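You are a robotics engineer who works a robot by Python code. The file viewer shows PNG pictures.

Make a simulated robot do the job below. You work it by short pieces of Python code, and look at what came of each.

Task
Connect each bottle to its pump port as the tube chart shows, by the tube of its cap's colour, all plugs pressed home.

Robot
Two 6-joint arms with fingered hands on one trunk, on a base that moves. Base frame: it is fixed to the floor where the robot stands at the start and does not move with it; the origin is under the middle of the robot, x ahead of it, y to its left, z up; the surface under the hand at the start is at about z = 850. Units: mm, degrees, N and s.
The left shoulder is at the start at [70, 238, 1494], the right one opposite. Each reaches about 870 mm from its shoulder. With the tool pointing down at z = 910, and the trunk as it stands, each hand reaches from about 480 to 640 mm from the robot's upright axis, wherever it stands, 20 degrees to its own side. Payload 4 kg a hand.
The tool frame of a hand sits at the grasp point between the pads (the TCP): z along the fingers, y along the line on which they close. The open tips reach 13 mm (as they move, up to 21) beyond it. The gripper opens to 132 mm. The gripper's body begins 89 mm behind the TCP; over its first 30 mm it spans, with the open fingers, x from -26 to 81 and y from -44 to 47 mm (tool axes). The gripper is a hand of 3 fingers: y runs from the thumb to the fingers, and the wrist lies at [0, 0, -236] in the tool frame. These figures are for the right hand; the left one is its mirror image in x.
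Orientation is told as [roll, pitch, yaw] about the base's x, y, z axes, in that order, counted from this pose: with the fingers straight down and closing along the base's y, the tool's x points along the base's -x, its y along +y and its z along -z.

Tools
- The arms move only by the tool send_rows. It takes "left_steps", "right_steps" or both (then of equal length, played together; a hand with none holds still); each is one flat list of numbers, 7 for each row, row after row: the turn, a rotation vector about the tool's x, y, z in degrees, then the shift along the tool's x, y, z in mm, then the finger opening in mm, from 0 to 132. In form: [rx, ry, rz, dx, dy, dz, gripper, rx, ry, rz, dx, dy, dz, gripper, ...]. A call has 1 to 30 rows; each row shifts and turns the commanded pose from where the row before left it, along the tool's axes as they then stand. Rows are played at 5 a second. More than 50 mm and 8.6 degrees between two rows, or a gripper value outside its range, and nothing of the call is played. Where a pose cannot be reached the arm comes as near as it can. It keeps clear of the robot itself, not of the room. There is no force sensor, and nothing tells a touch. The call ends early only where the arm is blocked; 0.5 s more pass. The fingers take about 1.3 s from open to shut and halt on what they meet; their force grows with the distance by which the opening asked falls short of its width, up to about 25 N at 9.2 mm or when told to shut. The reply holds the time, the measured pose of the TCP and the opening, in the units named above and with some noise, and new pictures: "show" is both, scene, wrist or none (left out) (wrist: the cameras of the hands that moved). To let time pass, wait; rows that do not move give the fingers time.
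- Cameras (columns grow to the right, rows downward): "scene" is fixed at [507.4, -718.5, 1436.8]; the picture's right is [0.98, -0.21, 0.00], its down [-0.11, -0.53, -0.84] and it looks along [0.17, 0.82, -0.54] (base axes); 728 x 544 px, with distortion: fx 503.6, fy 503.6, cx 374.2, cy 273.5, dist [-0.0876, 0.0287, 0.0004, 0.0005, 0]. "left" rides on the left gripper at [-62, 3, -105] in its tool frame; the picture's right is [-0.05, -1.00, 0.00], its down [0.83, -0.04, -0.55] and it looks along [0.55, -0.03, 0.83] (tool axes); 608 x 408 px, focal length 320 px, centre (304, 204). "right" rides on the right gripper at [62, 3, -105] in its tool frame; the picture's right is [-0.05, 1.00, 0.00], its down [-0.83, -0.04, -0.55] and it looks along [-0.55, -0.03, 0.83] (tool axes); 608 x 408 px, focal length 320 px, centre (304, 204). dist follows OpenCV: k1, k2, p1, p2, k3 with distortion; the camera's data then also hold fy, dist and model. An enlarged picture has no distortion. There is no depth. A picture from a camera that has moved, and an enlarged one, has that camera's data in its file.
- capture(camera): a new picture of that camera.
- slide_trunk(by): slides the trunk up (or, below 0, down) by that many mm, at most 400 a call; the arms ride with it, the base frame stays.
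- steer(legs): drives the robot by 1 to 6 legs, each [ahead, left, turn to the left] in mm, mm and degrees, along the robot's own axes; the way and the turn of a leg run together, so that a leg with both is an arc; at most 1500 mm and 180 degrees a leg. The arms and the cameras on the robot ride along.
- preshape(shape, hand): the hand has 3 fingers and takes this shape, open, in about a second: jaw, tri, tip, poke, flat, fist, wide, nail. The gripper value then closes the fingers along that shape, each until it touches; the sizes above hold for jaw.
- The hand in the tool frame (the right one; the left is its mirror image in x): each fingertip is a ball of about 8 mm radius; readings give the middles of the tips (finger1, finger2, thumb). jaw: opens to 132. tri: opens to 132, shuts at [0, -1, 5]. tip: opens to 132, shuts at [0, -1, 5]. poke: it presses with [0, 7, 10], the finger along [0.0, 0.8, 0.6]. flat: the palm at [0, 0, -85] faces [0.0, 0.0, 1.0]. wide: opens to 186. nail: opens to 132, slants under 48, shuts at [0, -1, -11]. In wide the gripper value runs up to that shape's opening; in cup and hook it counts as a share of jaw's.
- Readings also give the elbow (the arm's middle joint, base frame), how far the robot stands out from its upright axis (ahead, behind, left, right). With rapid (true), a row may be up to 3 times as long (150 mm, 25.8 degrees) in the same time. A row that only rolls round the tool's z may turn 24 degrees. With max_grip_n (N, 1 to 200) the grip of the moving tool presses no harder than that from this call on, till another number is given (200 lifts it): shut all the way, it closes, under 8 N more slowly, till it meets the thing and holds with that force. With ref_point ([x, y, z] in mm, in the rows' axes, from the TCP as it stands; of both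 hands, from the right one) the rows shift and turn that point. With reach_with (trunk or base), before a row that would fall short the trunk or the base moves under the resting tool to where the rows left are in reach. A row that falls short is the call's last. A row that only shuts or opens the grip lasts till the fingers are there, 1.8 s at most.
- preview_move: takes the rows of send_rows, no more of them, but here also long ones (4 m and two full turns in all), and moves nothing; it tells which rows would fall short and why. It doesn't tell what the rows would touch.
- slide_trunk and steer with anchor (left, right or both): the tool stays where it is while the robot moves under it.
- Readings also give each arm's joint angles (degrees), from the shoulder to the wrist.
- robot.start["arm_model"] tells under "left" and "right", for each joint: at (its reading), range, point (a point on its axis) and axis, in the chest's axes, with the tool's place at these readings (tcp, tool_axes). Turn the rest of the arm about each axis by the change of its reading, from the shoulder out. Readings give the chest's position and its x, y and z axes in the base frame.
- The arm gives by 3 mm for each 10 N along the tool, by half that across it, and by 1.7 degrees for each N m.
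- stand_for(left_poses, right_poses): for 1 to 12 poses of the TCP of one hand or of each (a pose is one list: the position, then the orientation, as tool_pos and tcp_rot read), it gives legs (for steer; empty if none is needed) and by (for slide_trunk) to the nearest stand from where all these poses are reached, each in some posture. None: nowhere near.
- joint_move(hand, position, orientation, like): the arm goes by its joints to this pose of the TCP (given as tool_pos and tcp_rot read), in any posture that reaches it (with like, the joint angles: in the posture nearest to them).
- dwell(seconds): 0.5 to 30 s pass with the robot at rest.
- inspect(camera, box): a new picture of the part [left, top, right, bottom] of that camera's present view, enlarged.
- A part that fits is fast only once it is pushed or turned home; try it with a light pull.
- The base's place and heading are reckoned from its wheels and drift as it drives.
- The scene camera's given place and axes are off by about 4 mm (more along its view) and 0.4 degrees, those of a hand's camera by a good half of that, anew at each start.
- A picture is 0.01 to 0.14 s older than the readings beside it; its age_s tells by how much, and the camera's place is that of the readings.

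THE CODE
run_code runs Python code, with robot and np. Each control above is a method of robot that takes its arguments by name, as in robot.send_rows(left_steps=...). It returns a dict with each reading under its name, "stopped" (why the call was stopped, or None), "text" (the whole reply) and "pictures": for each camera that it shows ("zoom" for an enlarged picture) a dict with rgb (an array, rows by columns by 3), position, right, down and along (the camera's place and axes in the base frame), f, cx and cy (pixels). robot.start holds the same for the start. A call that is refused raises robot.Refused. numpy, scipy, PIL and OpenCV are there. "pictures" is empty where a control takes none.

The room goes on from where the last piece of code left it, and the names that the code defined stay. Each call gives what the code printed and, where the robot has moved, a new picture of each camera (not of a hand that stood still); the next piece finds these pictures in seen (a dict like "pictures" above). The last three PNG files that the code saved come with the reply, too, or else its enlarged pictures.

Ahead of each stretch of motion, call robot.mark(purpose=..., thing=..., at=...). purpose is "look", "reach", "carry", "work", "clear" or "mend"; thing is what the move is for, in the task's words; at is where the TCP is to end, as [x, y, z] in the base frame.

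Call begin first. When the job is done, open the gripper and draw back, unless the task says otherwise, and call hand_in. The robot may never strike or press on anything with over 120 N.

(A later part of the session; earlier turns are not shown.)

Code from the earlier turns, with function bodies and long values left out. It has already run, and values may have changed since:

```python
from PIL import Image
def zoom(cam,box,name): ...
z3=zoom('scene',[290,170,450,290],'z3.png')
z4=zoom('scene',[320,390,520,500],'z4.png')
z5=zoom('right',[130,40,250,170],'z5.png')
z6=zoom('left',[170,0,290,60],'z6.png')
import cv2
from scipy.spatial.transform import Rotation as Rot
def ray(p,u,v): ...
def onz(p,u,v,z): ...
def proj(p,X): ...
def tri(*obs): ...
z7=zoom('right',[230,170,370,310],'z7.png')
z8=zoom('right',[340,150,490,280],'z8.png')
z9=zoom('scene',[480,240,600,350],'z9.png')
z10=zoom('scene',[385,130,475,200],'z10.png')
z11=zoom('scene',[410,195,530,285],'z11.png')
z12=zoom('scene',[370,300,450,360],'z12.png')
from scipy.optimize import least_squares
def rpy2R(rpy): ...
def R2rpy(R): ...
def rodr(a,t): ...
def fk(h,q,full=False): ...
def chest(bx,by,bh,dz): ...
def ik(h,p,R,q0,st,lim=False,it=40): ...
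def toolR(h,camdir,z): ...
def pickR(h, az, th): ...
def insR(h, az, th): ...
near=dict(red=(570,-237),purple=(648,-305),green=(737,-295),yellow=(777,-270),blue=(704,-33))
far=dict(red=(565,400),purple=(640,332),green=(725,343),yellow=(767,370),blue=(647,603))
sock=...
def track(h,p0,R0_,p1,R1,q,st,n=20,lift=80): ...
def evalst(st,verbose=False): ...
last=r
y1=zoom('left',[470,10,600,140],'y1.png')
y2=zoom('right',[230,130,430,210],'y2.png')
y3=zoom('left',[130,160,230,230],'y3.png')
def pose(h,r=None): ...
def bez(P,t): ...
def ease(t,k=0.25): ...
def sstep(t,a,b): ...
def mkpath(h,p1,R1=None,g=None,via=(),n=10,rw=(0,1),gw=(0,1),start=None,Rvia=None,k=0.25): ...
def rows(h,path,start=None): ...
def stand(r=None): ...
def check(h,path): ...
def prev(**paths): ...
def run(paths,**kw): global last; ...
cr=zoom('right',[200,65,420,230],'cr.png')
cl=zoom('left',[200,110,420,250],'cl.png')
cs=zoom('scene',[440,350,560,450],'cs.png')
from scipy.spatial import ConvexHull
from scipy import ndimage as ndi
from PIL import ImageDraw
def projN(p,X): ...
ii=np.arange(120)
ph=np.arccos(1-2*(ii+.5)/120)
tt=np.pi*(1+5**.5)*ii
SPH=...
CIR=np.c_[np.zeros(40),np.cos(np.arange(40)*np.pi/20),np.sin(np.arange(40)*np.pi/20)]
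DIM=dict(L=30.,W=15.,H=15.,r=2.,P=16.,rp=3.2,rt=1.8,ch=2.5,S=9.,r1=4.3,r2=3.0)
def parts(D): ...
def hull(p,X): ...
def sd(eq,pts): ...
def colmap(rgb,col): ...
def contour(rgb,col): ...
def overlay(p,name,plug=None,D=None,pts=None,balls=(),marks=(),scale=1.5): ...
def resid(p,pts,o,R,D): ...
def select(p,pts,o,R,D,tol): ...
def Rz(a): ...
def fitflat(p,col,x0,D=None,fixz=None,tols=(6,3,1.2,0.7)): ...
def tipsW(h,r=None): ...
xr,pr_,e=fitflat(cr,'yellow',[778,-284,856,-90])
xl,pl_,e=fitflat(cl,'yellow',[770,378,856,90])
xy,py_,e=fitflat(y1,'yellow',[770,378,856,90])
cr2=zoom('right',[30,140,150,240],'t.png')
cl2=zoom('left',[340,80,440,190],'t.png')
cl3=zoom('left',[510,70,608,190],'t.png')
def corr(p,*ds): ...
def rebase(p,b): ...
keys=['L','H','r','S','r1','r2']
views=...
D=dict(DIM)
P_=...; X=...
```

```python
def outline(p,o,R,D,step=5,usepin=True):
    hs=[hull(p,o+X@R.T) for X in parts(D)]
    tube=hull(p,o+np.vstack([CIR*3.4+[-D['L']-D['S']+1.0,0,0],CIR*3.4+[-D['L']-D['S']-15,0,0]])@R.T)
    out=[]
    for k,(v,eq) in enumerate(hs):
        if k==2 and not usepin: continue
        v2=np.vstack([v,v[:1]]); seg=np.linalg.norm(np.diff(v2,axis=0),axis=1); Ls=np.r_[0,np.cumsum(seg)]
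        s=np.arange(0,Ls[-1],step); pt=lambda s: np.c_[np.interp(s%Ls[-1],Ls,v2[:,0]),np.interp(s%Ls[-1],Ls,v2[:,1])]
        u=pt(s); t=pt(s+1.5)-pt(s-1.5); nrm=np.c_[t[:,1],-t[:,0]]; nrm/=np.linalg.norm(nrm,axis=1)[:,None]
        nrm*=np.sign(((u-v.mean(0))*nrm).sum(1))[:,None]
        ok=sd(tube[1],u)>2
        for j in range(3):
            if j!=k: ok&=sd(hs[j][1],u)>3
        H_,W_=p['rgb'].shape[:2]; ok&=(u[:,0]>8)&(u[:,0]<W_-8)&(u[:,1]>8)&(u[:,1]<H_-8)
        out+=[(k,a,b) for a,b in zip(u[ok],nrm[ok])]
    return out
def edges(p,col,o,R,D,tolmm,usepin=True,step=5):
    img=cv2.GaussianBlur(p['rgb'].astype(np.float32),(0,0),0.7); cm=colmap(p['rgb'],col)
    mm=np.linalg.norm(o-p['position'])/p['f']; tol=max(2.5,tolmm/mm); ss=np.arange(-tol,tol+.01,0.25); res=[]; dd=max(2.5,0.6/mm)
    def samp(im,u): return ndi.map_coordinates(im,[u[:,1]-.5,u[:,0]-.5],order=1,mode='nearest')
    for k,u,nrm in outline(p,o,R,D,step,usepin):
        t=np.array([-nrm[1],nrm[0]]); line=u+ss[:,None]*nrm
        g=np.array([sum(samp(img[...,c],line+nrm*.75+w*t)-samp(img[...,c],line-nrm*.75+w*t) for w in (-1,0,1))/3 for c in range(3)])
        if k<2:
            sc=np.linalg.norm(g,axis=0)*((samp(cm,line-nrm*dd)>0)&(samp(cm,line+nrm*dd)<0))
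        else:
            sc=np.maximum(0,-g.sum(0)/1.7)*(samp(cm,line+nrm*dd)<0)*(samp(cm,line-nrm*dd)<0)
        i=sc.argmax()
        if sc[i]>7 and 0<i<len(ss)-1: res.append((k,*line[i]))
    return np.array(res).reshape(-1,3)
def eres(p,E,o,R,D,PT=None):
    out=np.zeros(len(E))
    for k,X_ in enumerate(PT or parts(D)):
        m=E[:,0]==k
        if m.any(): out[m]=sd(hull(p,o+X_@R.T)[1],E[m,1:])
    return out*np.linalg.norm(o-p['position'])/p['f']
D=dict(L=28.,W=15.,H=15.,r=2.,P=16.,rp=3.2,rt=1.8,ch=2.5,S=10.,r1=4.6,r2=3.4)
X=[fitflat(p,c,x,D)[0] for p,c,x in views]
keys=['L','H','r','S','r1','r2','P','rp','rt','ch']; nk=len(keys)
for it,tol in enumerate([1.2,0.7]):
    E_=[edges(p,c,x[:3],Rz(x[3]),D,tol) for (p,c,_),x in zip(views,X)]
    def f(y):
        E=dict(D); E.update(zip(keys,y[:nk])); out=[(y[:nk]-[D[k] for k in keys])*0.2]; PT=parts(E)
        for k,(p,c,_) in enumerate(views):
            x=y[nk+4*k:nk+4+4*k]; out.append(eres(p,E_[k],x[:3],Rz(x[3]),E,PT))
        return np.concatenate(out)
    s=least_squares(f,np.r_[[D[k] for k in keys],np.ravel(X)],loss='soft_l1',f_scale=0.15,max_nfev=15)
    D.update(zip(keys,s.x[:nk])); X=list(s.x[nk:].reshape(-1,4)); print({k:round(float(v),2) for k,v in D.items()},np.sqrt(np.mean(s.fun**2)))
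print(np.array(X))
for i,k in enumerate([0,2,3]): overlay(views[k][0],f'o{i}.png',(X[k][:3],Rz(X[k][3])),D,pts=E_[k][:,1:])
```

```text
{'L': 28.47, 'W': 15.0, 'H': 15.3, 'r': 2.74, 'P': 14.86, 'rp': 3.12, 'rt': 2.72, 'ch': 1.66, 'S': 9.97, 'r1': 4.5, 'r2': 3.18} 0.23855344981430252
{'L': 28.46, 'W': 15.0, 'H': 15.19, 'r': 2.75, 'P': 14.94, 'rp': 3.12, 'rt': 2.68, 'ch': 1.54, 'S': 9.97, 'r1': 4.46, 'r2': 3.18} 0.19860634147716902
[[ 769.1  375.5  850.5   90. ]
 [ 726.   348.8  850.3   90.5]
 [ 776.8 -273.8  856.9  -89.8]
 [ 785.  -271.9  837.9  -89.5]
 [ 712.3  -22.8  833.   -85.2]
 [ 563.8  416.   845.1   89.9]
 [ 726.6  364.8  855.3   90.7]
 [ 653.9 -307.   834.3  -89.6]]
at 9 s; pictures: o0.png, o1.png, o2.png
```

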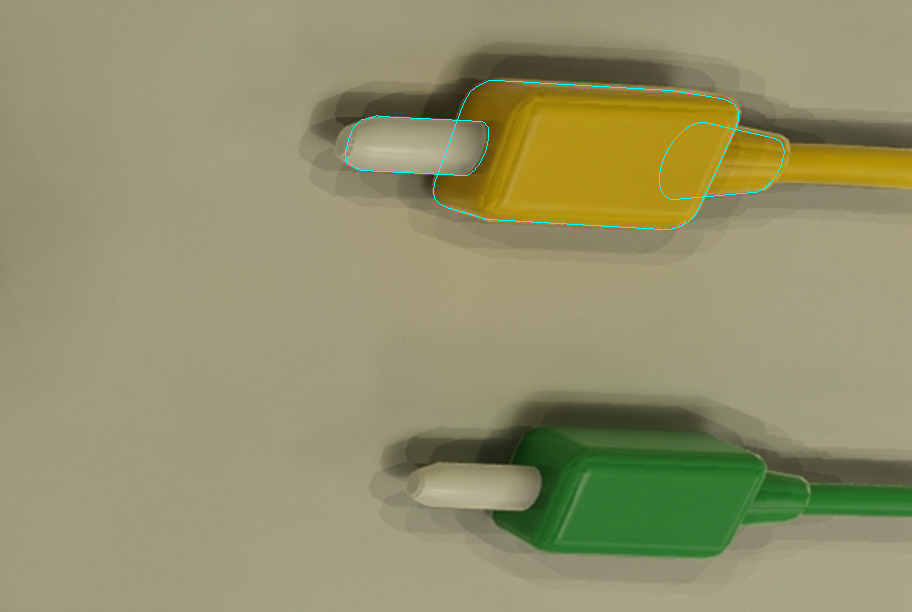

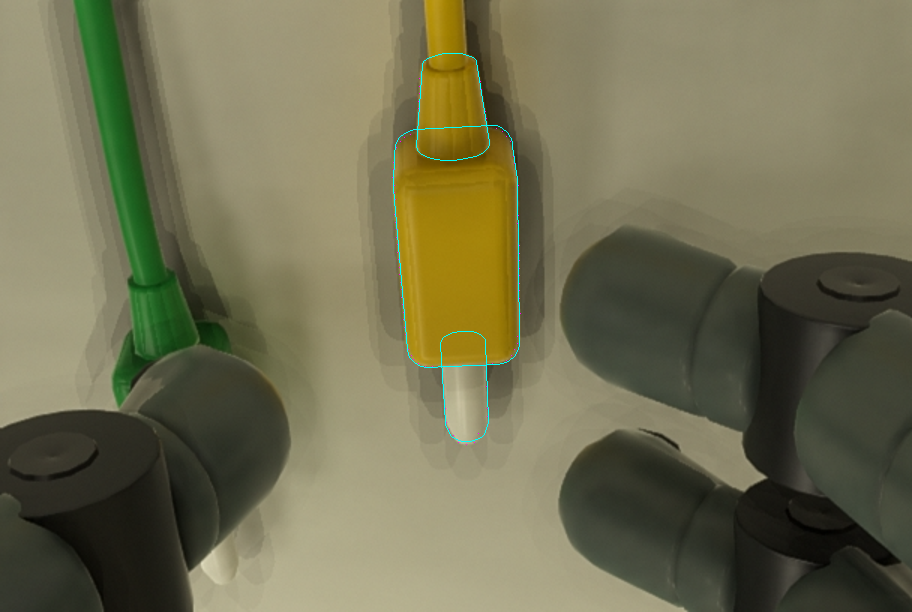

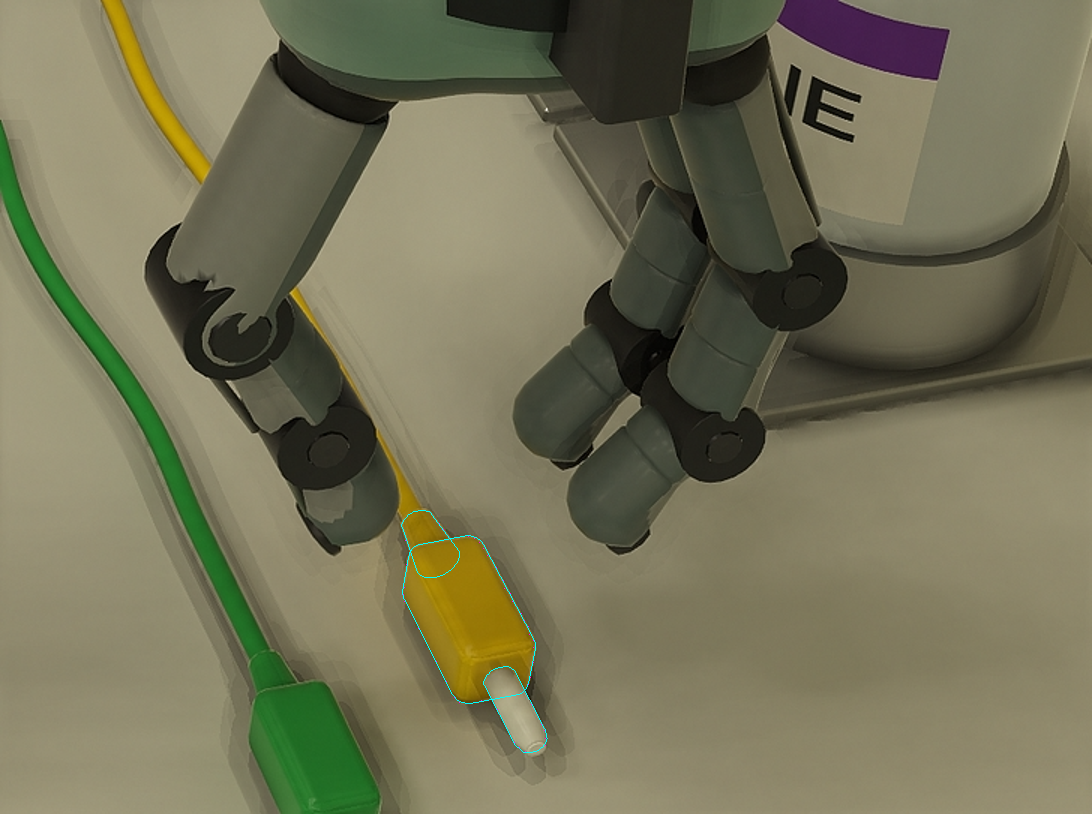

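```python
DIM=dict(L=28.3,W=15.,H=15.,r=2.5,P=16.,rp=3.1,rt=1.8,ch=2.6,S=10.,r1=4.5,r2=3.2)
def fitedge(p,col,x0,fixz=None,coarse=True):
    x=fitflat(p,col,x0,DIM,fixz=fixz)[0] if coarse else np.array(x0,float); PT=parts(DIM)
    for tol in (1.0,0.6):
        E=edges(p,col,x[:3],Rz(x[3]),DIM,tol,step=4)
        s=least_squares(lambda y: np.r_[eres(p,E,y[:3],Rz(y[3]),DIM,PT),0 if fixz is None else (y[2]-fixz)*5],x,loss='soft_l1',f_scale=0.15); x=s.x
    return x,E,np.sqrt(np.mean(s.fun**2))
V=[('BL',y1,'yellow','f',[770,378,856,90]),('BL',y1,'green','f',[728,352,856,90]),('BL',y3,'blue','f',[650,612,856,92]),
   ('CR',cr,'yellow','n',[778,-274,856,-90]),('CR',cr2,'purple','n',[649,-310,856,-90]),
   ('CL',cl,'yellow','f',[770,392,856,90]),('CL',cl2,'green','f',[728,365,856,90]),('CL',cl3,'purple','f',[640,350,856,90]),
   ('L0',z6,'red','f',[565,414,856,90]),
   ('R0',z5,'purple','n',[648,-320,856,-90]),('R0',z5,'green','n',[737,-309,856,-90]),('R0',z5,'yellow','n',[778,-284,856,-90]),
   ('S',cs,'yellow','n',[777,-284,856,-90]),('S',z12,'blue','n',[705,-47,856,-86]),('S',z4,'purple','n',[649,-321,856,-90]),('S',z4,'green','n',[737,-309,856,-90]),('S',z4,'red','n',[570,-252,856,-90]),
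   ('S',z3,'red','f',[571,401,856,90]),('S',z3,'purple','f',[646,333,856,90]),('S',z3,'green','f',[731,343,856,90]),('S',z3,'yellow','f',[773,369,856,90]),('S',z3,'blue','f',[654,600,856,92])]
OBS=[]
for sh,p,c,e,x0 in V:
    try:
        x,E,rms=fitedge(p,c,x0); ctr=x[:3]+Rz(x[3])@[-12,0,0]
        print(sh,c,e,x,len(E),round(rms,2),'on z856',onz(p,*projN(p,[x[:3]])[0],856))
        OBS.append((sh,p,c+e,projN(p,[ctr])[0],np.linalg.norm(ctr-p['position']),x[3]))
    except Exception as ex: print(sh,c,e,'fail',ex)
```

```text
BL yellow f [769.1 375.8 850.9  90. ] 136 0.28 on z856 [769.6 378.8 856. ]
BL green f [725.9 348.4 849.9  90.5] 115 0.14 on z856 [727.6 352.8 856. ]
BL blue f [645.8 620.  851.8  94.8] 152 0.12 on z856 [648.6 617.7 856. ]
CR yellow n [ 776.8 -273.9  856.6  -89.9] 132 0.18 on z856 [ 776.8 -274.3  856. ]
CR purple n [ 644.2 -313.3  854.5  -89.6] 157 0.13 on z856 [ 645.7 -311.9  856. ]
CL yellow f [769.3 389.  858.5  90.4] 122 0.18 on z856 [769.4 391.  856. ]
CL green f [726.4 364.9 854.8  90.6] 169 0.1 on z856 [726.8 364.2 856. ]
CL purple f [637.9 353.6 854.5  90.5] 199 0.18 on z856 [639.3 352.7 856. ]
L0 red f [563.8 416.1 844.7  90. ] 149 0.31 on z856 [564.6 413.1 856. ]
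R0 purple n [ 649.8 -323.3  843.3  -89.6] 62 0.25 on z856 [ 647.7 -317.6  856. ]
R0 green n [ 743.  -313.8  838.2  -89.4] 57 0.21 on z856 [ 736.5 -306.3  856. ]
R0 yellow n [ 784.6 -287.   839.   -89.8] 53 0.2 on z856 [ 776.9 -280.8  856. ]
S yellow n [ 784.3 -273.   839.4  -89.6] 89 0.18 on z856 [ 776.6 -285.4  856. ]
S blue n [712.7 -21.4 831.8 -85.2] 102 0.09 on z856 [704.5 -49.2 856. ]
S purple n [ 654.  -306.9  834.   -89.6] 63 0.18 on z856 [ 648.7 -321.9  856. ]
S green n [ 746.4 -293.3  831.3  -89.1] 59 0.12 on z856 [ 736.7 -310.7  856. ]
S red n [ 573.9 -225.5  822.9  -90.4] 54 0.35 on z856 [ 570.3 -252.1  856. ]
S red f [575.  463.  820.3  90. ] 28 0.28 on z856 [571.2 394.7 856. ]
S purple f [652.8 382.3 824.9  90.6] 29 0.16 on z856 [645.5 326.5 856. ]
S green f [741.7 393.2 825.4  90.8] 30 0.09 on z856 [730.  337.6 856. ]
S yellow f [785.8 422.3 823.8  90.6] 27 0.1 on z856 [771.2 362.6 856. ]
S blue f [660.3 661.2 825.6  94.9] 21 0.25 on z856 [652.8 592.8 856. ]
at 9 s; pictures: none, as the robot has not moved
```

```python
SO=[('S',z9,'purple',(444,285)),('R0',z7,'purple',(203,335)),('S',z9,'blue',(304,133)),('R0',z7,'blue',(403,327)),
    ('S',z9,5,(134.5,149)),('R0',z8,5,(277,285)),('S',z9,4,(76,76)),('R0',z8,4,(400.5,279.5)),
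    ('S',z10,'red',(262,123.5)),('S',z10,'yellow',(339.5,206.5)),('S',z10,'green',(426,300.5)),
    ('S',z11,1,(256,138.5)),('S',z11,2,(310.5,207)),('S',z11,3,(370,281.5)),('S',z11,4,(436,364)),('S',z11,5,(508,454)),
    ('BR',y2,5,(98,212)),('BR',y2,4,(309,200.5)),('BR',y2,3,(523,188.5))]
TO=[]
for h,sh,p,offs in [('right','CR',cr,[(-16,-14),(-18,-14),(-15,-13)]),('left','CL',cl,[(53,38),(53,27),(43,41)])]:
    for t,o in zip(tipsW(h),offs): TO.append((sh,p,t,projN(p,[t])[0]+np.array(o)/1.5))
tw=tipsW('right')
TO+=[('S',cs,tw[0],np.array([550,421])/1.5),('S',cs,tw[1],np.array([607,504])/1.5)]
shots=['L0','R0','BL','BR','CL','CR']; pnames=sorted({o[2] for o in OBS}); snames=list(sock)
def unpack(y):
    d={}; i=0
    for k,n in [('left',6),('right',6),('scene',6),('base',3),('sh',36),('pl',2*len(pnames)),('zp',1),('scale',1),('so',30)]: d[k]=y[i:i+n]; i+=n
    return d
def camof(d,sh,p):
    if sh=='S': return corr(p,d['scene'])
    k=shots.index(sh); q=corr(p,d['left' if 'L' in sh else 'right'],d['sh'][6*k:6*k+6])
    return rebase(q,d['base']) if '0' in sh else q
def fB(y):
    d=unpack(y); out=[d['left']/([3]*3+[.3]*3),d['right']/([3]*3+[.3]*3),d['scene']/[6,6,8,.5,.5,.5],d['base']/[4,4,.3],d['sh']/(([.4]*3+[.1]*3)*6)]
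    for sh,p,n,uv,rg,yaw in OBS:
        q=camof(d,sh,p); k=pnames.index(n); X=np.r_[d['pl'][2*k:2*k+2],d['zp']]
        out.append((projN(q,[X])[0]-uv)*rg/p['f']/(0.25+rg/4000)); out.append([(np.linalg.norm(X-q['position'])/(rg*d['scale'][0])-1)/(0.02 if rg<250 else 0.04)])
    S_=d['so'].reshape(10,3)
    for sh,p,n,uv in SO:
        q=camof(d,sh,p); X=S_[snames.index(n)]; rg=np.linalg.norm(X-q['position']); out.append((projN(q,[X])[0]-uv)*rg/p['f']/(0.25+rg/4000))
    for sh,p,X,uv in TO:
        q=corr(p,d['scene' if sh=='S' else 'left' if 'L' in sh else 'right']); rg=np.linalg.norm(X-q['position']); out.append((projN(q,[X])[0]-uv)*rg/p['f']/(0.6 if sh!='S' else 1.2))
    out.append((S_[2:7,2]-S_[2:7,2].mean())/.1); cz=S_[[0,1,7,8,9],2]; out.append((cz-cz.mean())/.3)
    out.append(np.diff(S_[2:7,:2],2,axis=0).ravel()/.1)
    return np.concatenate(out)
pl0=np.ravel([(near if n[-1]=='n' else far)[n[:-1]] for n in pnames])
y0=np.r_[np.zeros(57),pl0,856,1,np.ravel([sock[n] for n in snames])]
s=least_squares(fB,y0,loss='soft_l1',f_scale=1.5); d=unpack(s.x)
sig=unpack(np.sqrt(np.diag(np.linalg.inv(s.jac.T@s.jac))))
np.set_printoptions(precision=2)
for k in ['left','right','scene','base','zp','scale']: print(k,d[k],'+-',sig[k])
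for n,x in zip(pnames,d['pl'].reshape(-1,2)): print(n,x)
for n,x,e in zip(snames,d['so'].reshape(-1,3),sig['so'].reshape(-1,3)): print(n,x,e)
print('rms',np.sqrt(np.mean(s.fun**2)),np.abs(s.fun).max(),d['sh'].reshape(6,6))
```

```text
left [-4.68 -2.79 -2.31  0.13  0.11 -0.01] +- [0.68 0.72 0.99 0.26 0.23 0.15]
right [ 1.32  1.52  0.78  0.04  0.24 -0.05] +- [0.64 0.55 0.82 0.18 0.23 0.13]
scene [ 2.63 -4.95  2.62  0.36 -0.24  0.06] +- [2.45 1.86 1.83 0.09 0.13 0.17]
base [1.66 1.68 0.  ] +- [1.13 1.93 0.12]
zp [858.64] +- [0.7]
scale [0.97] +- [0.01]
bluef [654.75 609.14]
bluen [705.52 -23.83]
greenf [732.27 347.1 ]
greenn [ 738.79 -288.37]
purplef [646.48 335.77]
purplen [ 650.56 -299.87]
redf [570.99 406.73]
redn [ 571.84 -229.75]
yellowf [773.78 372.91]
yellown [ 778.87 -262.74]
purple [ 896.49 -179.   1016.85] [0.88 0.66 0.98]
blue [ 895.88  -88.9  1016.85] [0.86 0.66 1.  ]
5 [895.23  25.45 941.28] [0.68 0.73 0.98]
4 [894.77  83.48 941.27] [0.67 0.85 0.99]
3 [894.31 141.5  941.27] [0.69 1.02 0.99]
2 [893.86 199.51 941.27] [0.75 1.22 0.99]
1 [893.41 257.52 941.27] [0.83 1.44 0.99]
green [ 891.86  370.14 1016.85] [1.18 2.27 1.04]
yellow [ 891.11  459.77 1016.85] [1.24 2.58 1.04]
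red [ 889.99  548.84 1016.85] [1.31 2.94 1.04]
rms 0.33151132558224194 1.5602186495396086 [[ 0.09 -0.1  -0.04  0.04  0.02  0.02]
 [ 0.09 -0.05 -0.1   0.04  0.04 -0.03]
 [ 0.02  0.12 -0.12 -0.03  0.02 -0.02]
 [-0.11  0.13  0.06 -0.04 -0.04  0.01]
 [ 0.06  0.04  0.15 -0.01  0.   -0.  ]
 [ 0.15 -0.    0.12  0.    0.04  0.02]]
at 9 s; pictures: none, as the robot has not moved
```

```python
CAL={k:d[k].copy() for k in ['left','right','scene']}
SOCK={n:x.copy() for n,x in zip(snames,d['so'].reshape(-1,3))}
PLUG={n:x.copy() for n,x in zip(pnames,d['pl'].reshape(-1,2))}
ZP=858.5
DIM={k:v*0.972 for k,v in DIM.items()}
def cz(camn,box,name='t.png'):
    return corr(zoom(camn,[int(b) for b in box],name),CAL[camn])
def raw(camn): return corr(robot.capture(camera=camn)['pictures'][camn],CAL[camn])
def czat(camn,X,half,name='t.png'):
    p=raw(camn); u=proj(p,X); H_,W_=p['rgb'].shape[:2]; hw=half*p['f']/np.linalg.norm(np.array(X)-p['position'])
    hh=hw; hw=hw*W_/H_
    u=np.array([np.clip(u[0],hw,W_-hw),np.clip(u[1],hh,H_-hh)])
    return cz(camn,[max(0,u[0]-hw),max(0,u[1]-hh),min(W_,u[0]+hw),min(H_,u[1]+hh)],name)
TH=6
def graspof(h,x,s1=8.5):
    R=pickR(h,x[3],TH); a=Rz(x[3])[:,0]
    M=np.array([x[0],x[1],ZP+2.7])-a*(s1+11.7)
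    return M-R@np.array([0,-0.35,4.8]),R
G={};XP={}
for h,p,x0 in [('right',cr,[779,-275,ZP,-90]),('left',cl,[774,385,ZP,90])]:
    q=corr(p,CAL[h]); x,E,rms=fitedge(q,'yellow',x0,fixz=ZP); XP[h]=x; G[h]=graspof(h,x); print(h,x,rms,G[h][0])
robot.mark(purpose='reach',thing='yellow tube plugs',at=G['right'][0].tolist())
paths={h:mkpath(h,*G[h],26,via=[G[h][0]+[0,0,22]],n=5) for h in G}
prev(**paths)
r=run(paths)
```

```text
right [ 778.63 -274.37  858.54  -89.75] 0.21883041992038754 [ 778.9  -253.67  865.97]
left [773.87 384.42 858.56  90.49] 0.25564483730399507 [774.39 363.72 865.97]
right q [ 36.37  18.44  50.53   8.81 -87.33 -11.84] margin 21.6 err 0.000 dq 2 minpitch 87 maxrot 0.2 maxstep 9.5
left q [ 31.19  -9.25  62.05 -13.86 -94.22   4.61] margin 11.1 err 0.000 dq 2 minpitch 94 maxrot 0.4 maxstep 10.5
every row is in reach
left fingertips at the last pose, as now bent (base frame): [[798.0, 354.0, 859.0], [797.0, 378.0, 862.0], [753.0, 365.0, 860.0]]
right fingertips at the last pose, as now bent (base frame): [[801.0, -242.0, 860.0], [801.0, -266.0, 863.0], [756.0, -254.0, 862.0]]
right pos [ 778.6 -252.8  865.5] err [-0.3   0.87 -0.47] roterr [-0.3, 0.1, -0.06] w 26.3 tips [[12.4, 20.5, 4.9], [-11.6, 22.1, 4.4], [-0.1, -21.4, 4.0]] q [36.4, 18.2, 0.0, 51.1, 8.4, -87.6, -11.5]
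left pos [775.6 366.  864.9] err [ 1.21  2.28 -1.07] roterr [-0.1, -0.4, 0.37] w 25.5 tips [[-11.3, 21.2, 4.4], [11.8, 21.4, 5.1], [-0.4, -22.1, 4.1]] q [31.4, -9.0, 0.0, 62.4, -13.6, -94.1, 4.6]
t 10.8 chest [199.3, 180.5, 1363.8]
at 11 s; pictures: scene, right, left
```

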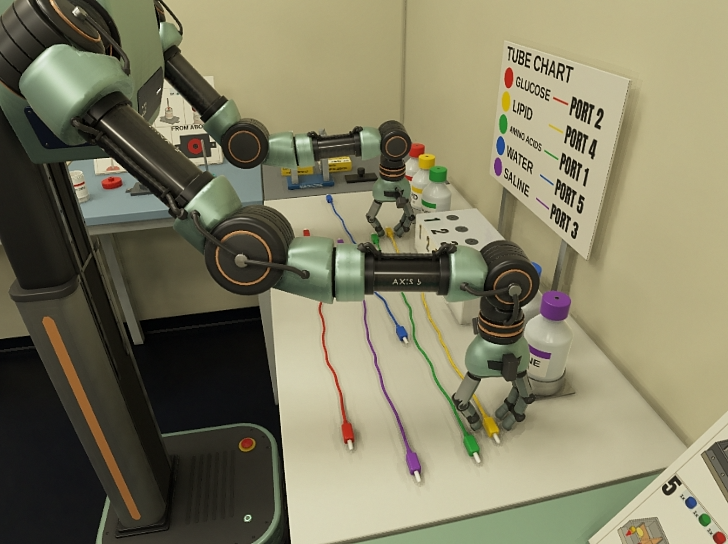

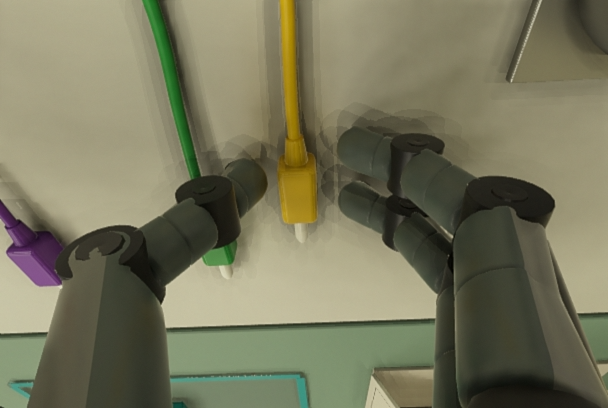

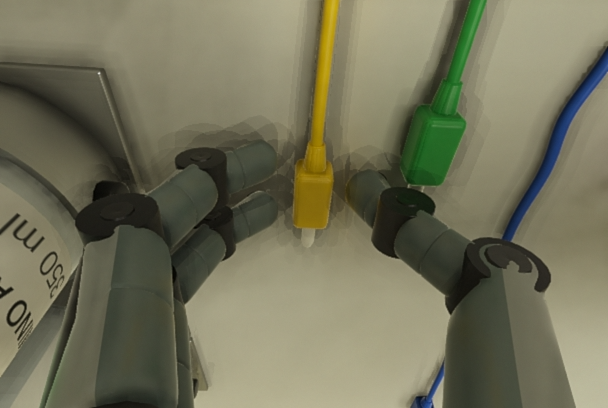

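```python
for h in G:
    q=czat(h,XP[h][:3]-Rz(XP[h][3])[:,0]*12,30)
    for fz in (None,ZP):
        x,E,rms=fitedge(q,'yellow',XP[h],fixz=fz)
        print(h,x,round(rms,2),'tips in plug frame',[np.round(Rz(x[3]).T@(t-x[:3]),1).tolist() for t in tipsW(h)])
    overlay(q,h+'.png',(x[:3],Rz(x[3])),pts=E[:,1:],balls=[(t,8) for t in tipsW(h)])
cs=czat('scene',[778,-258,862],40,'cs.png')
```

```text
right [ 778.33 -272.74  859.29  -89.71] 0.17 tips in plug frame [[-31.7, 20.9, -0.1], [-7.9, 22.4, 3.1], [-19.4, -21.0, 2.3]]
right [ 778.29 -273.33  858.52  -89.72] 0.17 tips in plug frame [[-32.3, 20.9, 0.7], [-8.5, 22.5, 3.8], [-20.0, -21.0, 3.1]]
left [774.08 382.   860.44  90.47] 0.18 tips in plug frame [[-26.7, -22.7, -0.9], [-3.6, -22.7, 0.7], [-16.1, 20.7, 0.2]]
left [773.99 383.06 859.02  90.32] 0.29 tips in plug frame [[-27.7, -22.9, 0.5], [-4.6, -22.8, 2.2], [-17.3, 20.6, 1.6]]
at 11 s; pictures: t.png, left.png, cs.png
```

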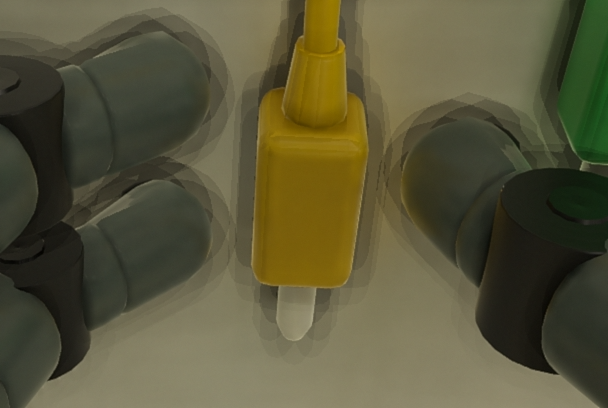

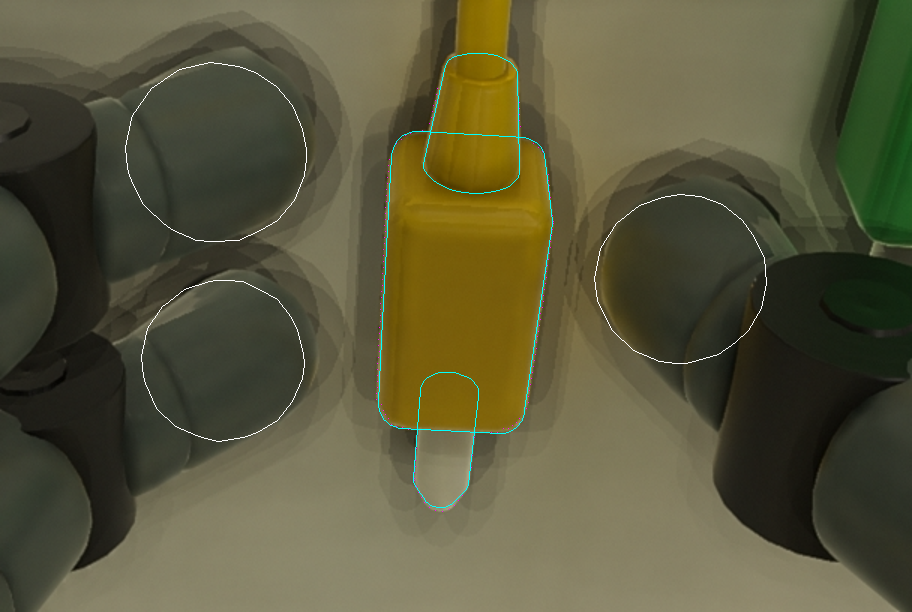

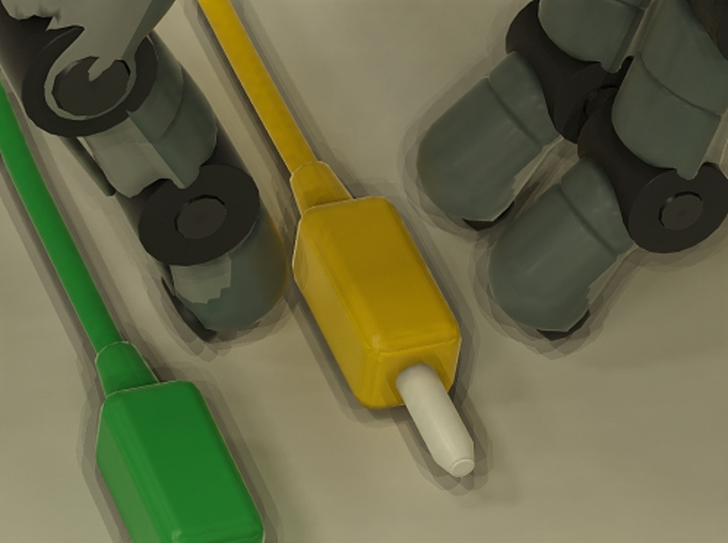

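```python
robot.mark(purpose='reach',thing='yellow tube plugs',at=[774.5,362,865.5])
def hold(h,g,n=1,start=None):
    p,R=start[:2] if start else pose(h); return [(p,R,g)]*n
pl=mkpath('left',pose('left')[0]+[-1.0,-4.0,0.5],n=2); pl+=hold('left',26,1,pl[-1])+hold('left',0,1,pl[-1])
pr=hold('right',26,3)+hold('right',0,1)
r=run(dict(left=pl,right=pr))
def Rplug(h,tilt=TH):  # nominal plug axes in the tool frame
    return pickR(h,0,tilt).T
def fit6(p,col,o,R,prior=None,tols=(2.0,1.0,0.6),zprior=None):
    PT=parts(DIM); o0,R0_=o.copy(),R.copy(); x=np.zeros(6); pr_=np.array(prior if prior is not None else [3,3,3,6,6,6.])
    st=lambda y:(o0+R0_@y[:3],R0_@Rot.from_rotvec(np.radians(y[3:])).as_matrix())
    for tol in tols:
        E=edges(p,col,*st(x),DIM,tol,step=4)
        s=least_squares(lambda y: np.r_[eres(p,E,*st(y),DIM,PT),y/pr_*0.3],x,loss='soft_l1',f_scale=0.12); x=s.x
    return *st(x),E,np.sqrt(np.mean(s.fun**2))
INH={}
def report(h,o,R):
    p,Rt=pose(h); INH[h]=(Rt.T@(o-p),Rt.T@R)
    print(h,'front',o,'in tool',INH[h][0],'rot vs nominal(plug axes)',np.degrees(Rot.from_matrix(Rplug(h).T@INH[h][1]).as_rotvec()),'tips in plug frame',[np.round(R.T@(t-o),1).tolist() for t in tipsW(h)])
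for h in G:
    q=czat(h,XP[h][:3]-Rz(XP[h][3])[:,0]*12,30)
    o,R,E,rms=fit6(q,'yellow',XP[h][:3].copy(),Rz(XP[h][3])); report(h,o,R); print(rms,len(E))
    overlay(q,h+'.png',(o,R),pts=E[:,1:],balls=[(t,8) for t in tipsW(h)])
cs=czat('scene',[778,-258,862],40,'cs.png')
```

```text
left pos [774.5 360.4 865.6] err [-0.1 -1.6  0.2] roterr [-0.0, 0.1, 0.01] w 6.7 tips [[-12.1, 11.1, 4.8], [11.8, 15.0, 5.0], [-0.4, -12.8, 3.7]] q [31.3, -9.5, 0.0, 62.4, -14.0, -94.2, 4.8]
right pos [ 778.3 -253.   865.2] err [-0.3 -0.2 -0.3] roterr [-0.0, 0.1, -0.01] w 10.3 tips [[11.9, 12.3, 5.6], [-11.5, 12.6, 4.6], [-0.6, -12.6, 3.9]] q [36.4, 18.3, 0.0, 51.1, 8.4, -87.7, -11.5]
t 12.5 chest [199.6, 180.5, 1363.8]
right front [ 777.6  -280.82  852.61] in tool [-26.27  -0.75  15.57] rot vs nominal(plug axes) [-8.22 -3.3  -5.03] tips in plug frame [[-39.5, 8.5, 9.7], [-16.3, 10.4, 12.0], [-25.0, -15.4, 8.5]]
0.2662841041798617 99
left front [773.86 388.96 854.05] in tool [27.23 -0.27 14.42] rot vs nominal(plug axes) [ 3.14 -2.92  0.68] tips in plug frame [[-39.9, -10.5, 8.1], [-16.1, -14.6, 9.4], [-28.0, 13.3, 8.5]]
0.23792051562848943 83
at 13 s; pictures: scene, right, left, t.png, left.png, cs.png
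```

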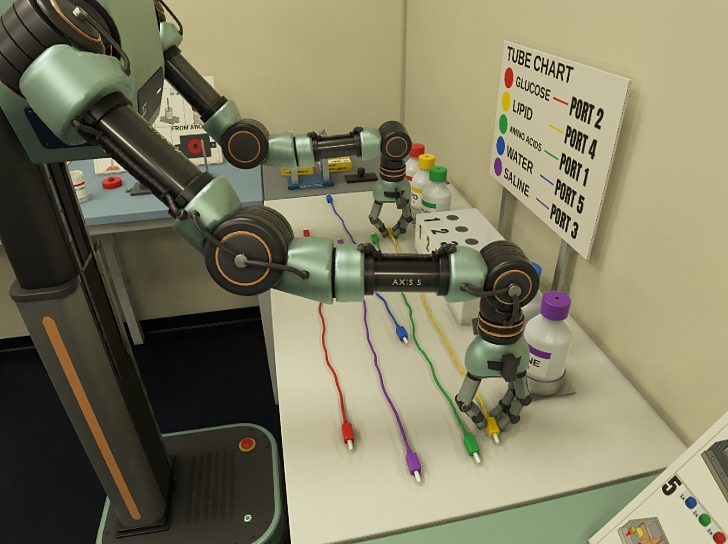

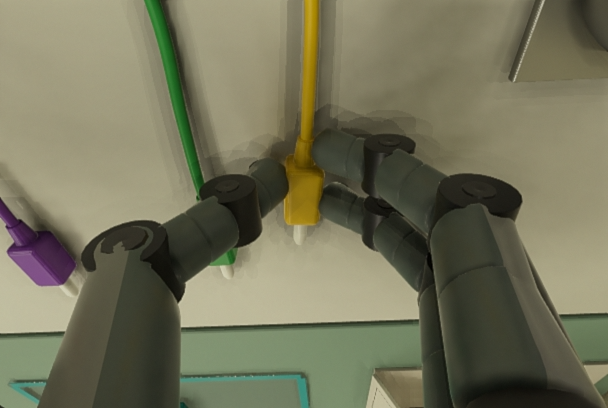

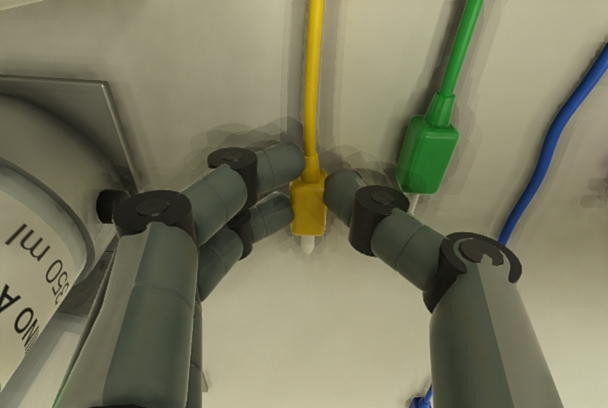

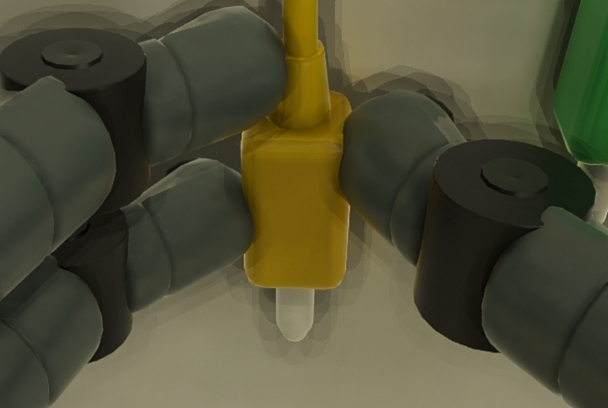

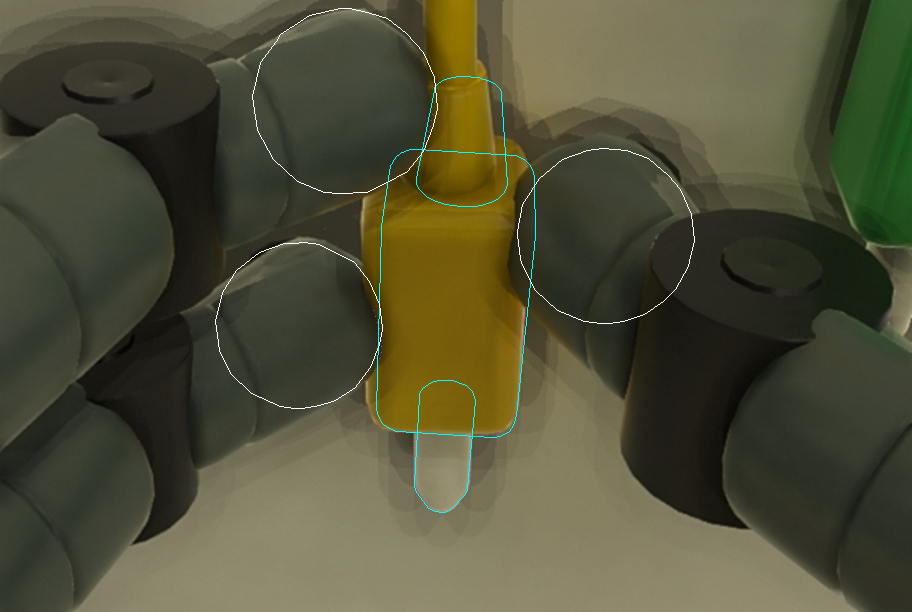

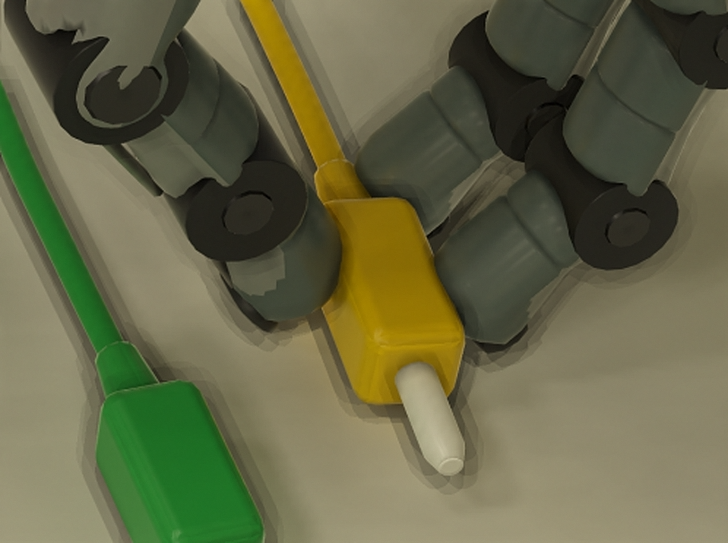

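```python
def fingermask(p,pts,hands,rad=9.3):
    ok=np.ones(len(pts),bool)
    for h in hands:
        pp,Rt=pose(h)
        for t in last[h+'_fingertips']:
            t=np.array(t); sg=np.sign(t[1]); t2=t+[0,sg*16,-16]; t3=t+[0,sg*32,-42]
            for a,b,r1,r2 in [(t,t2,rad,rad+1.5),(t2,t3,rad+3,rad+4)]:
                ok&=sd(hull(p,np.vstack([pp+Rt@a+SPH*r1,pp+Rt@b+SPH*r2]))[1],pts)>0
    return ok
def fitN(ps,col,o,R,hands=(),prior=None,tols=(2.5,1.5,0.9,0.6),w=None,offs=False):
    PT=parts(DIM); o0,R0_=o.copy(),R.copy(); x=np.zeros(6); pr_=np.array(prior if prior is not None else [3,3,1.5,6,4,8.]); w=w or [1]*len(ps)
    st=lambda y:(o0+R0_@y[:3],R0_@Rot.from_rotvec(np.radians(y[3:6])).as_matrix())
    for tol in tols:
        Es=[]
        for p in ps:
            E=edges(p,col,*st(x),DIM,tol,step=3); Es.append(E[fingermask(p,E[:,1:],hands)])
        s=least_squares(lambda y: np.concatenate([eres(p,E,*st(y),DIM,PT)*ww for p,E,ww in zip(ps,Es,w)]+[y/pr_*0.5]),x,loss='soft_l1',f_scale=0.12); x=s.x
    return *st(x),Es,np.sqrt(np.mean(s.fun**2))
Q={}
for h,x in [('right',[778.3,-273.3,ZP,-92]),('left',[774,383,ZP,92])]:
    x=np.array(x); q=Q[h]=czat(h,x[:3]-Rz(x[3])[:,0]*12,30)
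    o,R,E,rms=fitN([q],'yellow',x[:3],Rz(x[3]),[h]); report(h,o,R); print(rms,len(E[0]))
    overlay(q,h+'.png',(o,R),pts=E[0][:,1:],balls=[(t,8) for t in tipsW(h)])
    if h=='right':
        o2,R2,E2,rms=fitN([q,cs],'yellow',o,R,[h]); report(h,o2,R2); print(rms)
        overlay(cs,'cs.png',(o2,R2),pts=E2[1][:,1:],balls=[(t,8) for t in tipsW(h)])
```

```text
right front [ 778.14 -274.42  858.71] in tool [-20.58  -0.21   8.81] rot vs nominal(plug axes) [-0.82 -2.19 -5.68] tips in plug frame [[-33.7, 9.2, 1.2], [-10.6, 11.8, 3.8], [-18.9, -14.4, 3.4]]
0.19936083971246638 117
right front [ 778.51 -274.08  859.42] in tool [-20.32   0.16   8.05] rot vs nominal(plug axes) [ 4.1  -2.97 -5.24] tips in plug frame [[-33.3, 9.1, 0.0], [-10.1, 11.7, 2.1], [-18.7, -14.3, 4.0]]
0.26193554279468134
left front [774.66 383.06 859.56] in tool [21.91  0.47  8.34] rot vs nominal(plug axes) [ 1.01 -1.58  2.66] tips in plug frame [[-34.6, -9.0, 1.1], [-11.0, -14.0, 2.8], [-22.0, 14.4, 2.7]]
0.19077105164630412 123
at 13 s; pictures: cs.png, t.png, left.png
```

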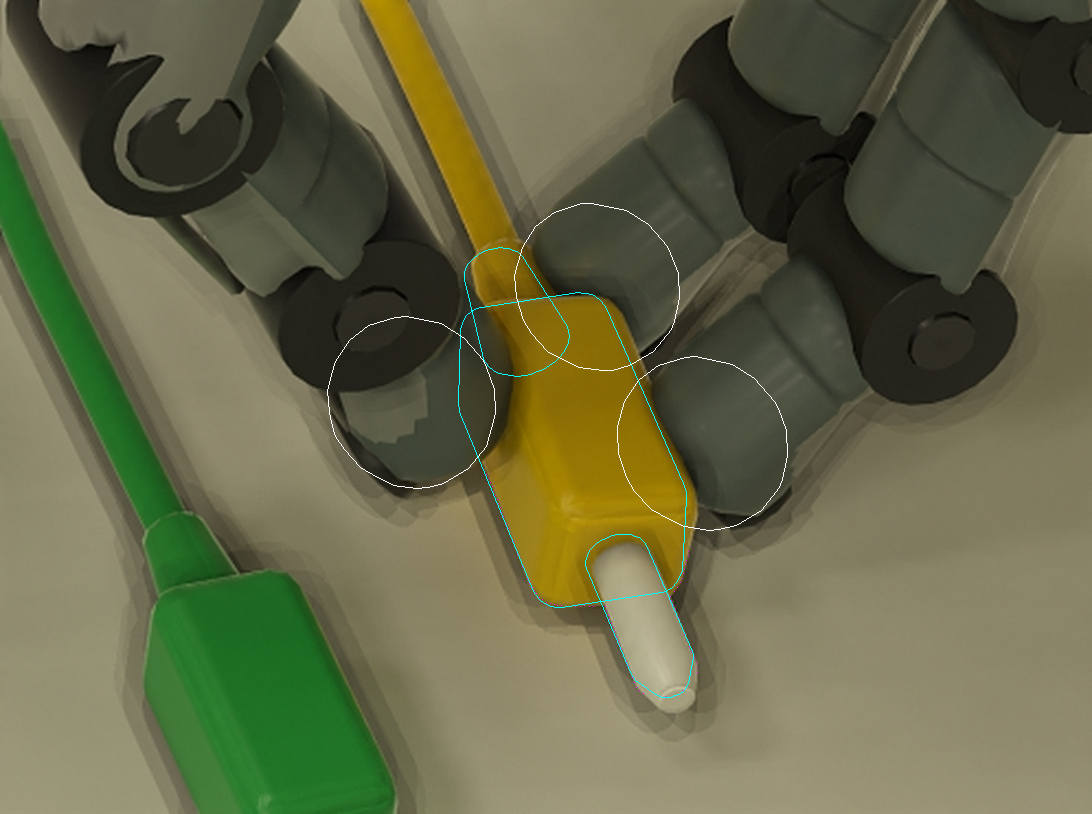

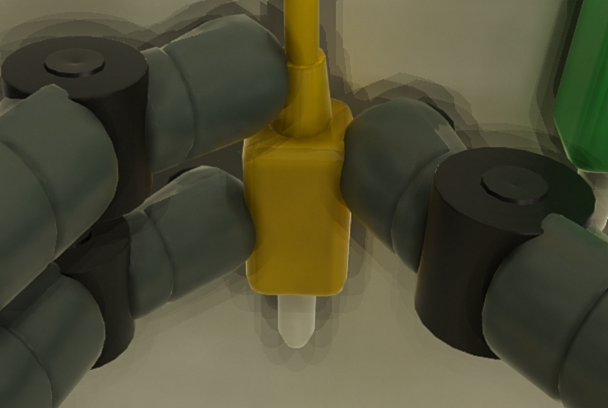

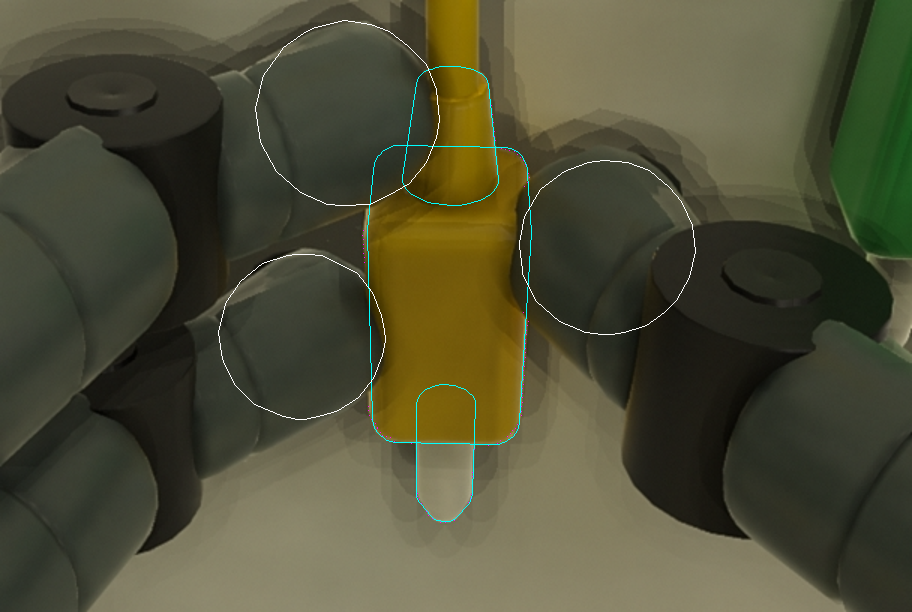

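```python
def inspose(h,n,az,up,S=None):
    hd=np.array([np.cos(np.radians(az)),np.sin(np.radians(az)),0]); Rp=np.c_[[0,0,-1.],np.cross(hd,[0,0,1.]),-hd]
    Rt=Rp@INH[h][1].T; S=SOCK[n] if S is None else S
    return S+[0,0,up]-Rt@INH[h][0],Rt
def handspheres(h,g,held):
    s=1 if h=='right' else -1; w=max(g,12)/2+8; out=[]
    for x,sg in [(12,1),(-12,1),(0,-1)]:
        pts=np.array([[x,sg*w,5],[x,sg*(w+16),-12],[x,sg*(w*0.7+36),-42],[x,sg*30,-92]])
        for a,b,r_ in zip(pts[:-1],pts[1:],(8.5,10,11)):
            out+=[(a+(b-a)*t,r_) for t in np.linspace(0,1,4)]
    out+=[(np.array([0,y,z]),28) for y in (-18,0,18) for z in (-112,-140)]+[(np.array([0,0,z]),38) for z in (-175,-205)]+[(np.array([0,0,-236]),48)]
    out+=[(np.array([s*72,3,-115]),22),(np.array([-s*35,0,-125]),16)]
    if held: o,R=INH[h]; out+=[(o+R[:,0]*13,3),(o-R[:,0]*8,8)]
    return np.array([a for a,b in out]),np.array([b for a,b in out])
PLUGGED=[]
def obst(X):
    o={}; o['table']=X[:,2]-851
    def box(c,hs): q=np.abs(X-c)-hs; return np.linalg.norm(np.maximum(q,0),axis=1)+np.minimum(q.max(1),0)
    def cyl(c,r_,z0,z1): q=np.c_[np.linalg.norm(X[:,:2]-c[:2],axis=1)-r_,np.abs(X[:,2]-(z0+z1)/2)-(z1-z0)/2]; return np.linalg.norm(np.maximum(q,0),axis=1)+np.minimum(q.max(1),0)
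    c=SOCK[3]; o['pump']=box([c[0],c[1],c[2]-45],[75,153,45]); o['chart']=box([1030,140,1150],[12,230,300])
    for n in ['purple','blue','green','yellow','red']:
        c=SOCK[n]; o[n]=np.minimum(np.minimum(cyl(c,21,850,c[2]),cyl(c,35,850,c[2]-40)),cyl(c,48,850,885))
    for n in PLUGGED: c=SOCK[n]; o['plug%s'%n]=cyl(c,10,c[2],c[2]+45)
    return o
def clear(h,path,held=False,skip=0):
    best={}
    for i,(p,R,g) in enumerate(path):
        if i<skip: continue
        X,r_=handspheres(h,g,held); o=obst(p+X@R.T)
        for k,v in o.items():
            m=(v-r_).min()
            if k not in best or m<best[k][0]: best[k]=(round(float(m),1),i)
    print(h,'clear',{k:v for k,v in best.items() if v[0]<35})
INH['right']=(np.array([-20.4,0,8.4]),Rplug('right')@Rot.from_rotvec(np.radians([0,-1.5,-5.5])).as_matrix())
INH['left']=(INH['left'][0],Rplug('left')@Rot.from_rotvec(np.radians([0,-1,2.7])).as_matrix())
TR=inspose('right',4,33,34); TL=inspose('left','yellow',-27,34); print(TR[0],TL[0])
pr=mkpath('right',*TR,0,via=[[765,-245,1000],[780,40,1040]],n=20,rw=(0.12,0.95))
pl=mkpath('left',*TL,0,via=[[765,365,1020],[800,440,1110]],n=20,rw=(0.17,0.97))
clear('right',pr,True,2); clear('left',pl,True,2); prev(left=pl,right=pr)
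```

```text
[887.98  81.48 996.17] [ 884.72  461.3  1073.36]
right clear {'table': (24.9, 2), 'pump': (18.0, 19)}
left clear {'table': (18.4, 2), 'green': (26.8, 2), 'yellow': (18.0, 19)}
left q [ 11.49  23.15  85.08  90.51 -30.91  20.2 ] margin 11.0 err 0.000 dq 9 minpitch 31 maxrot 7.7 maxstep 20.6
right q [ 14.15  -1.47  72.62  84.98 -32.21  -4.14] margin 16.4 err 0.000 dq 10 minpitch 32 maxrot 7.3 maxstep 29.0
every row is in reach
left fingertips at the last pose, as now bent (base frame): [[896.0, 468.0, 1085.0], [896.0, 473.0, 1061.0], [884.0, 449.0, 1072.0]]
right fingertips at the last pose, as now bent (base frame): [[898.0, 75.0, 1011.0], [899.0, 71.0, 988.0], [884.0, 93.0, 997.0]]
at 13 s; pictures: scene
```

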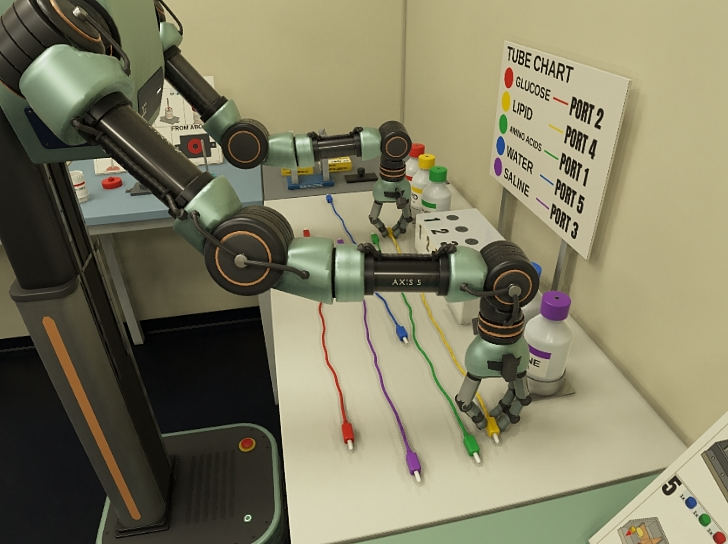

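```python
print([round(np.linalg.norm(a[0]-b[0])) for a,b in zip(pl,pr)])
robot.mark(purpose='carry',thing='yellow tube to port 4 and the lipid bottle',at=TR[0].tolist())
r=run(dict(left=pl,right=pr))
```

```text
[613, 612, 609, 602, 589, 571, 551, 530, 510, 490, 472, 455, 440, 426, 413, 402, 394, 390, 388, 388]
left pos [ 887.1  461.5 1072.1] err [ 2.38  0.2  -1.26] roterr [0.01, 0.53, -0.42] w 7.2 tips [[-12.6, 9.9, 5.4], [11.8, 15.0, 5.0], [-0.2, -11.4, 4.0]] q [12.4, 23.1, 0.0, 84.7, 89.6, -31.8, 21.2]
right pos [888.1  79.8 998.8] err [ 0.12 -1.68  2.63] roterr [0.27, -0.27, 0.4] w 8.8 tips [[11.8, 10.7, 4.5], [-11.8, 12.5, 5.5], [-0.4, -10.8, 2.7]] q [14.3, -1.1, 0.0, 73.0, 85.5, -32.6, -4.2]
t 17.8 chest [198.9, 182.8, 1364.9]
at 18 s; pictures: scene, right, left
```

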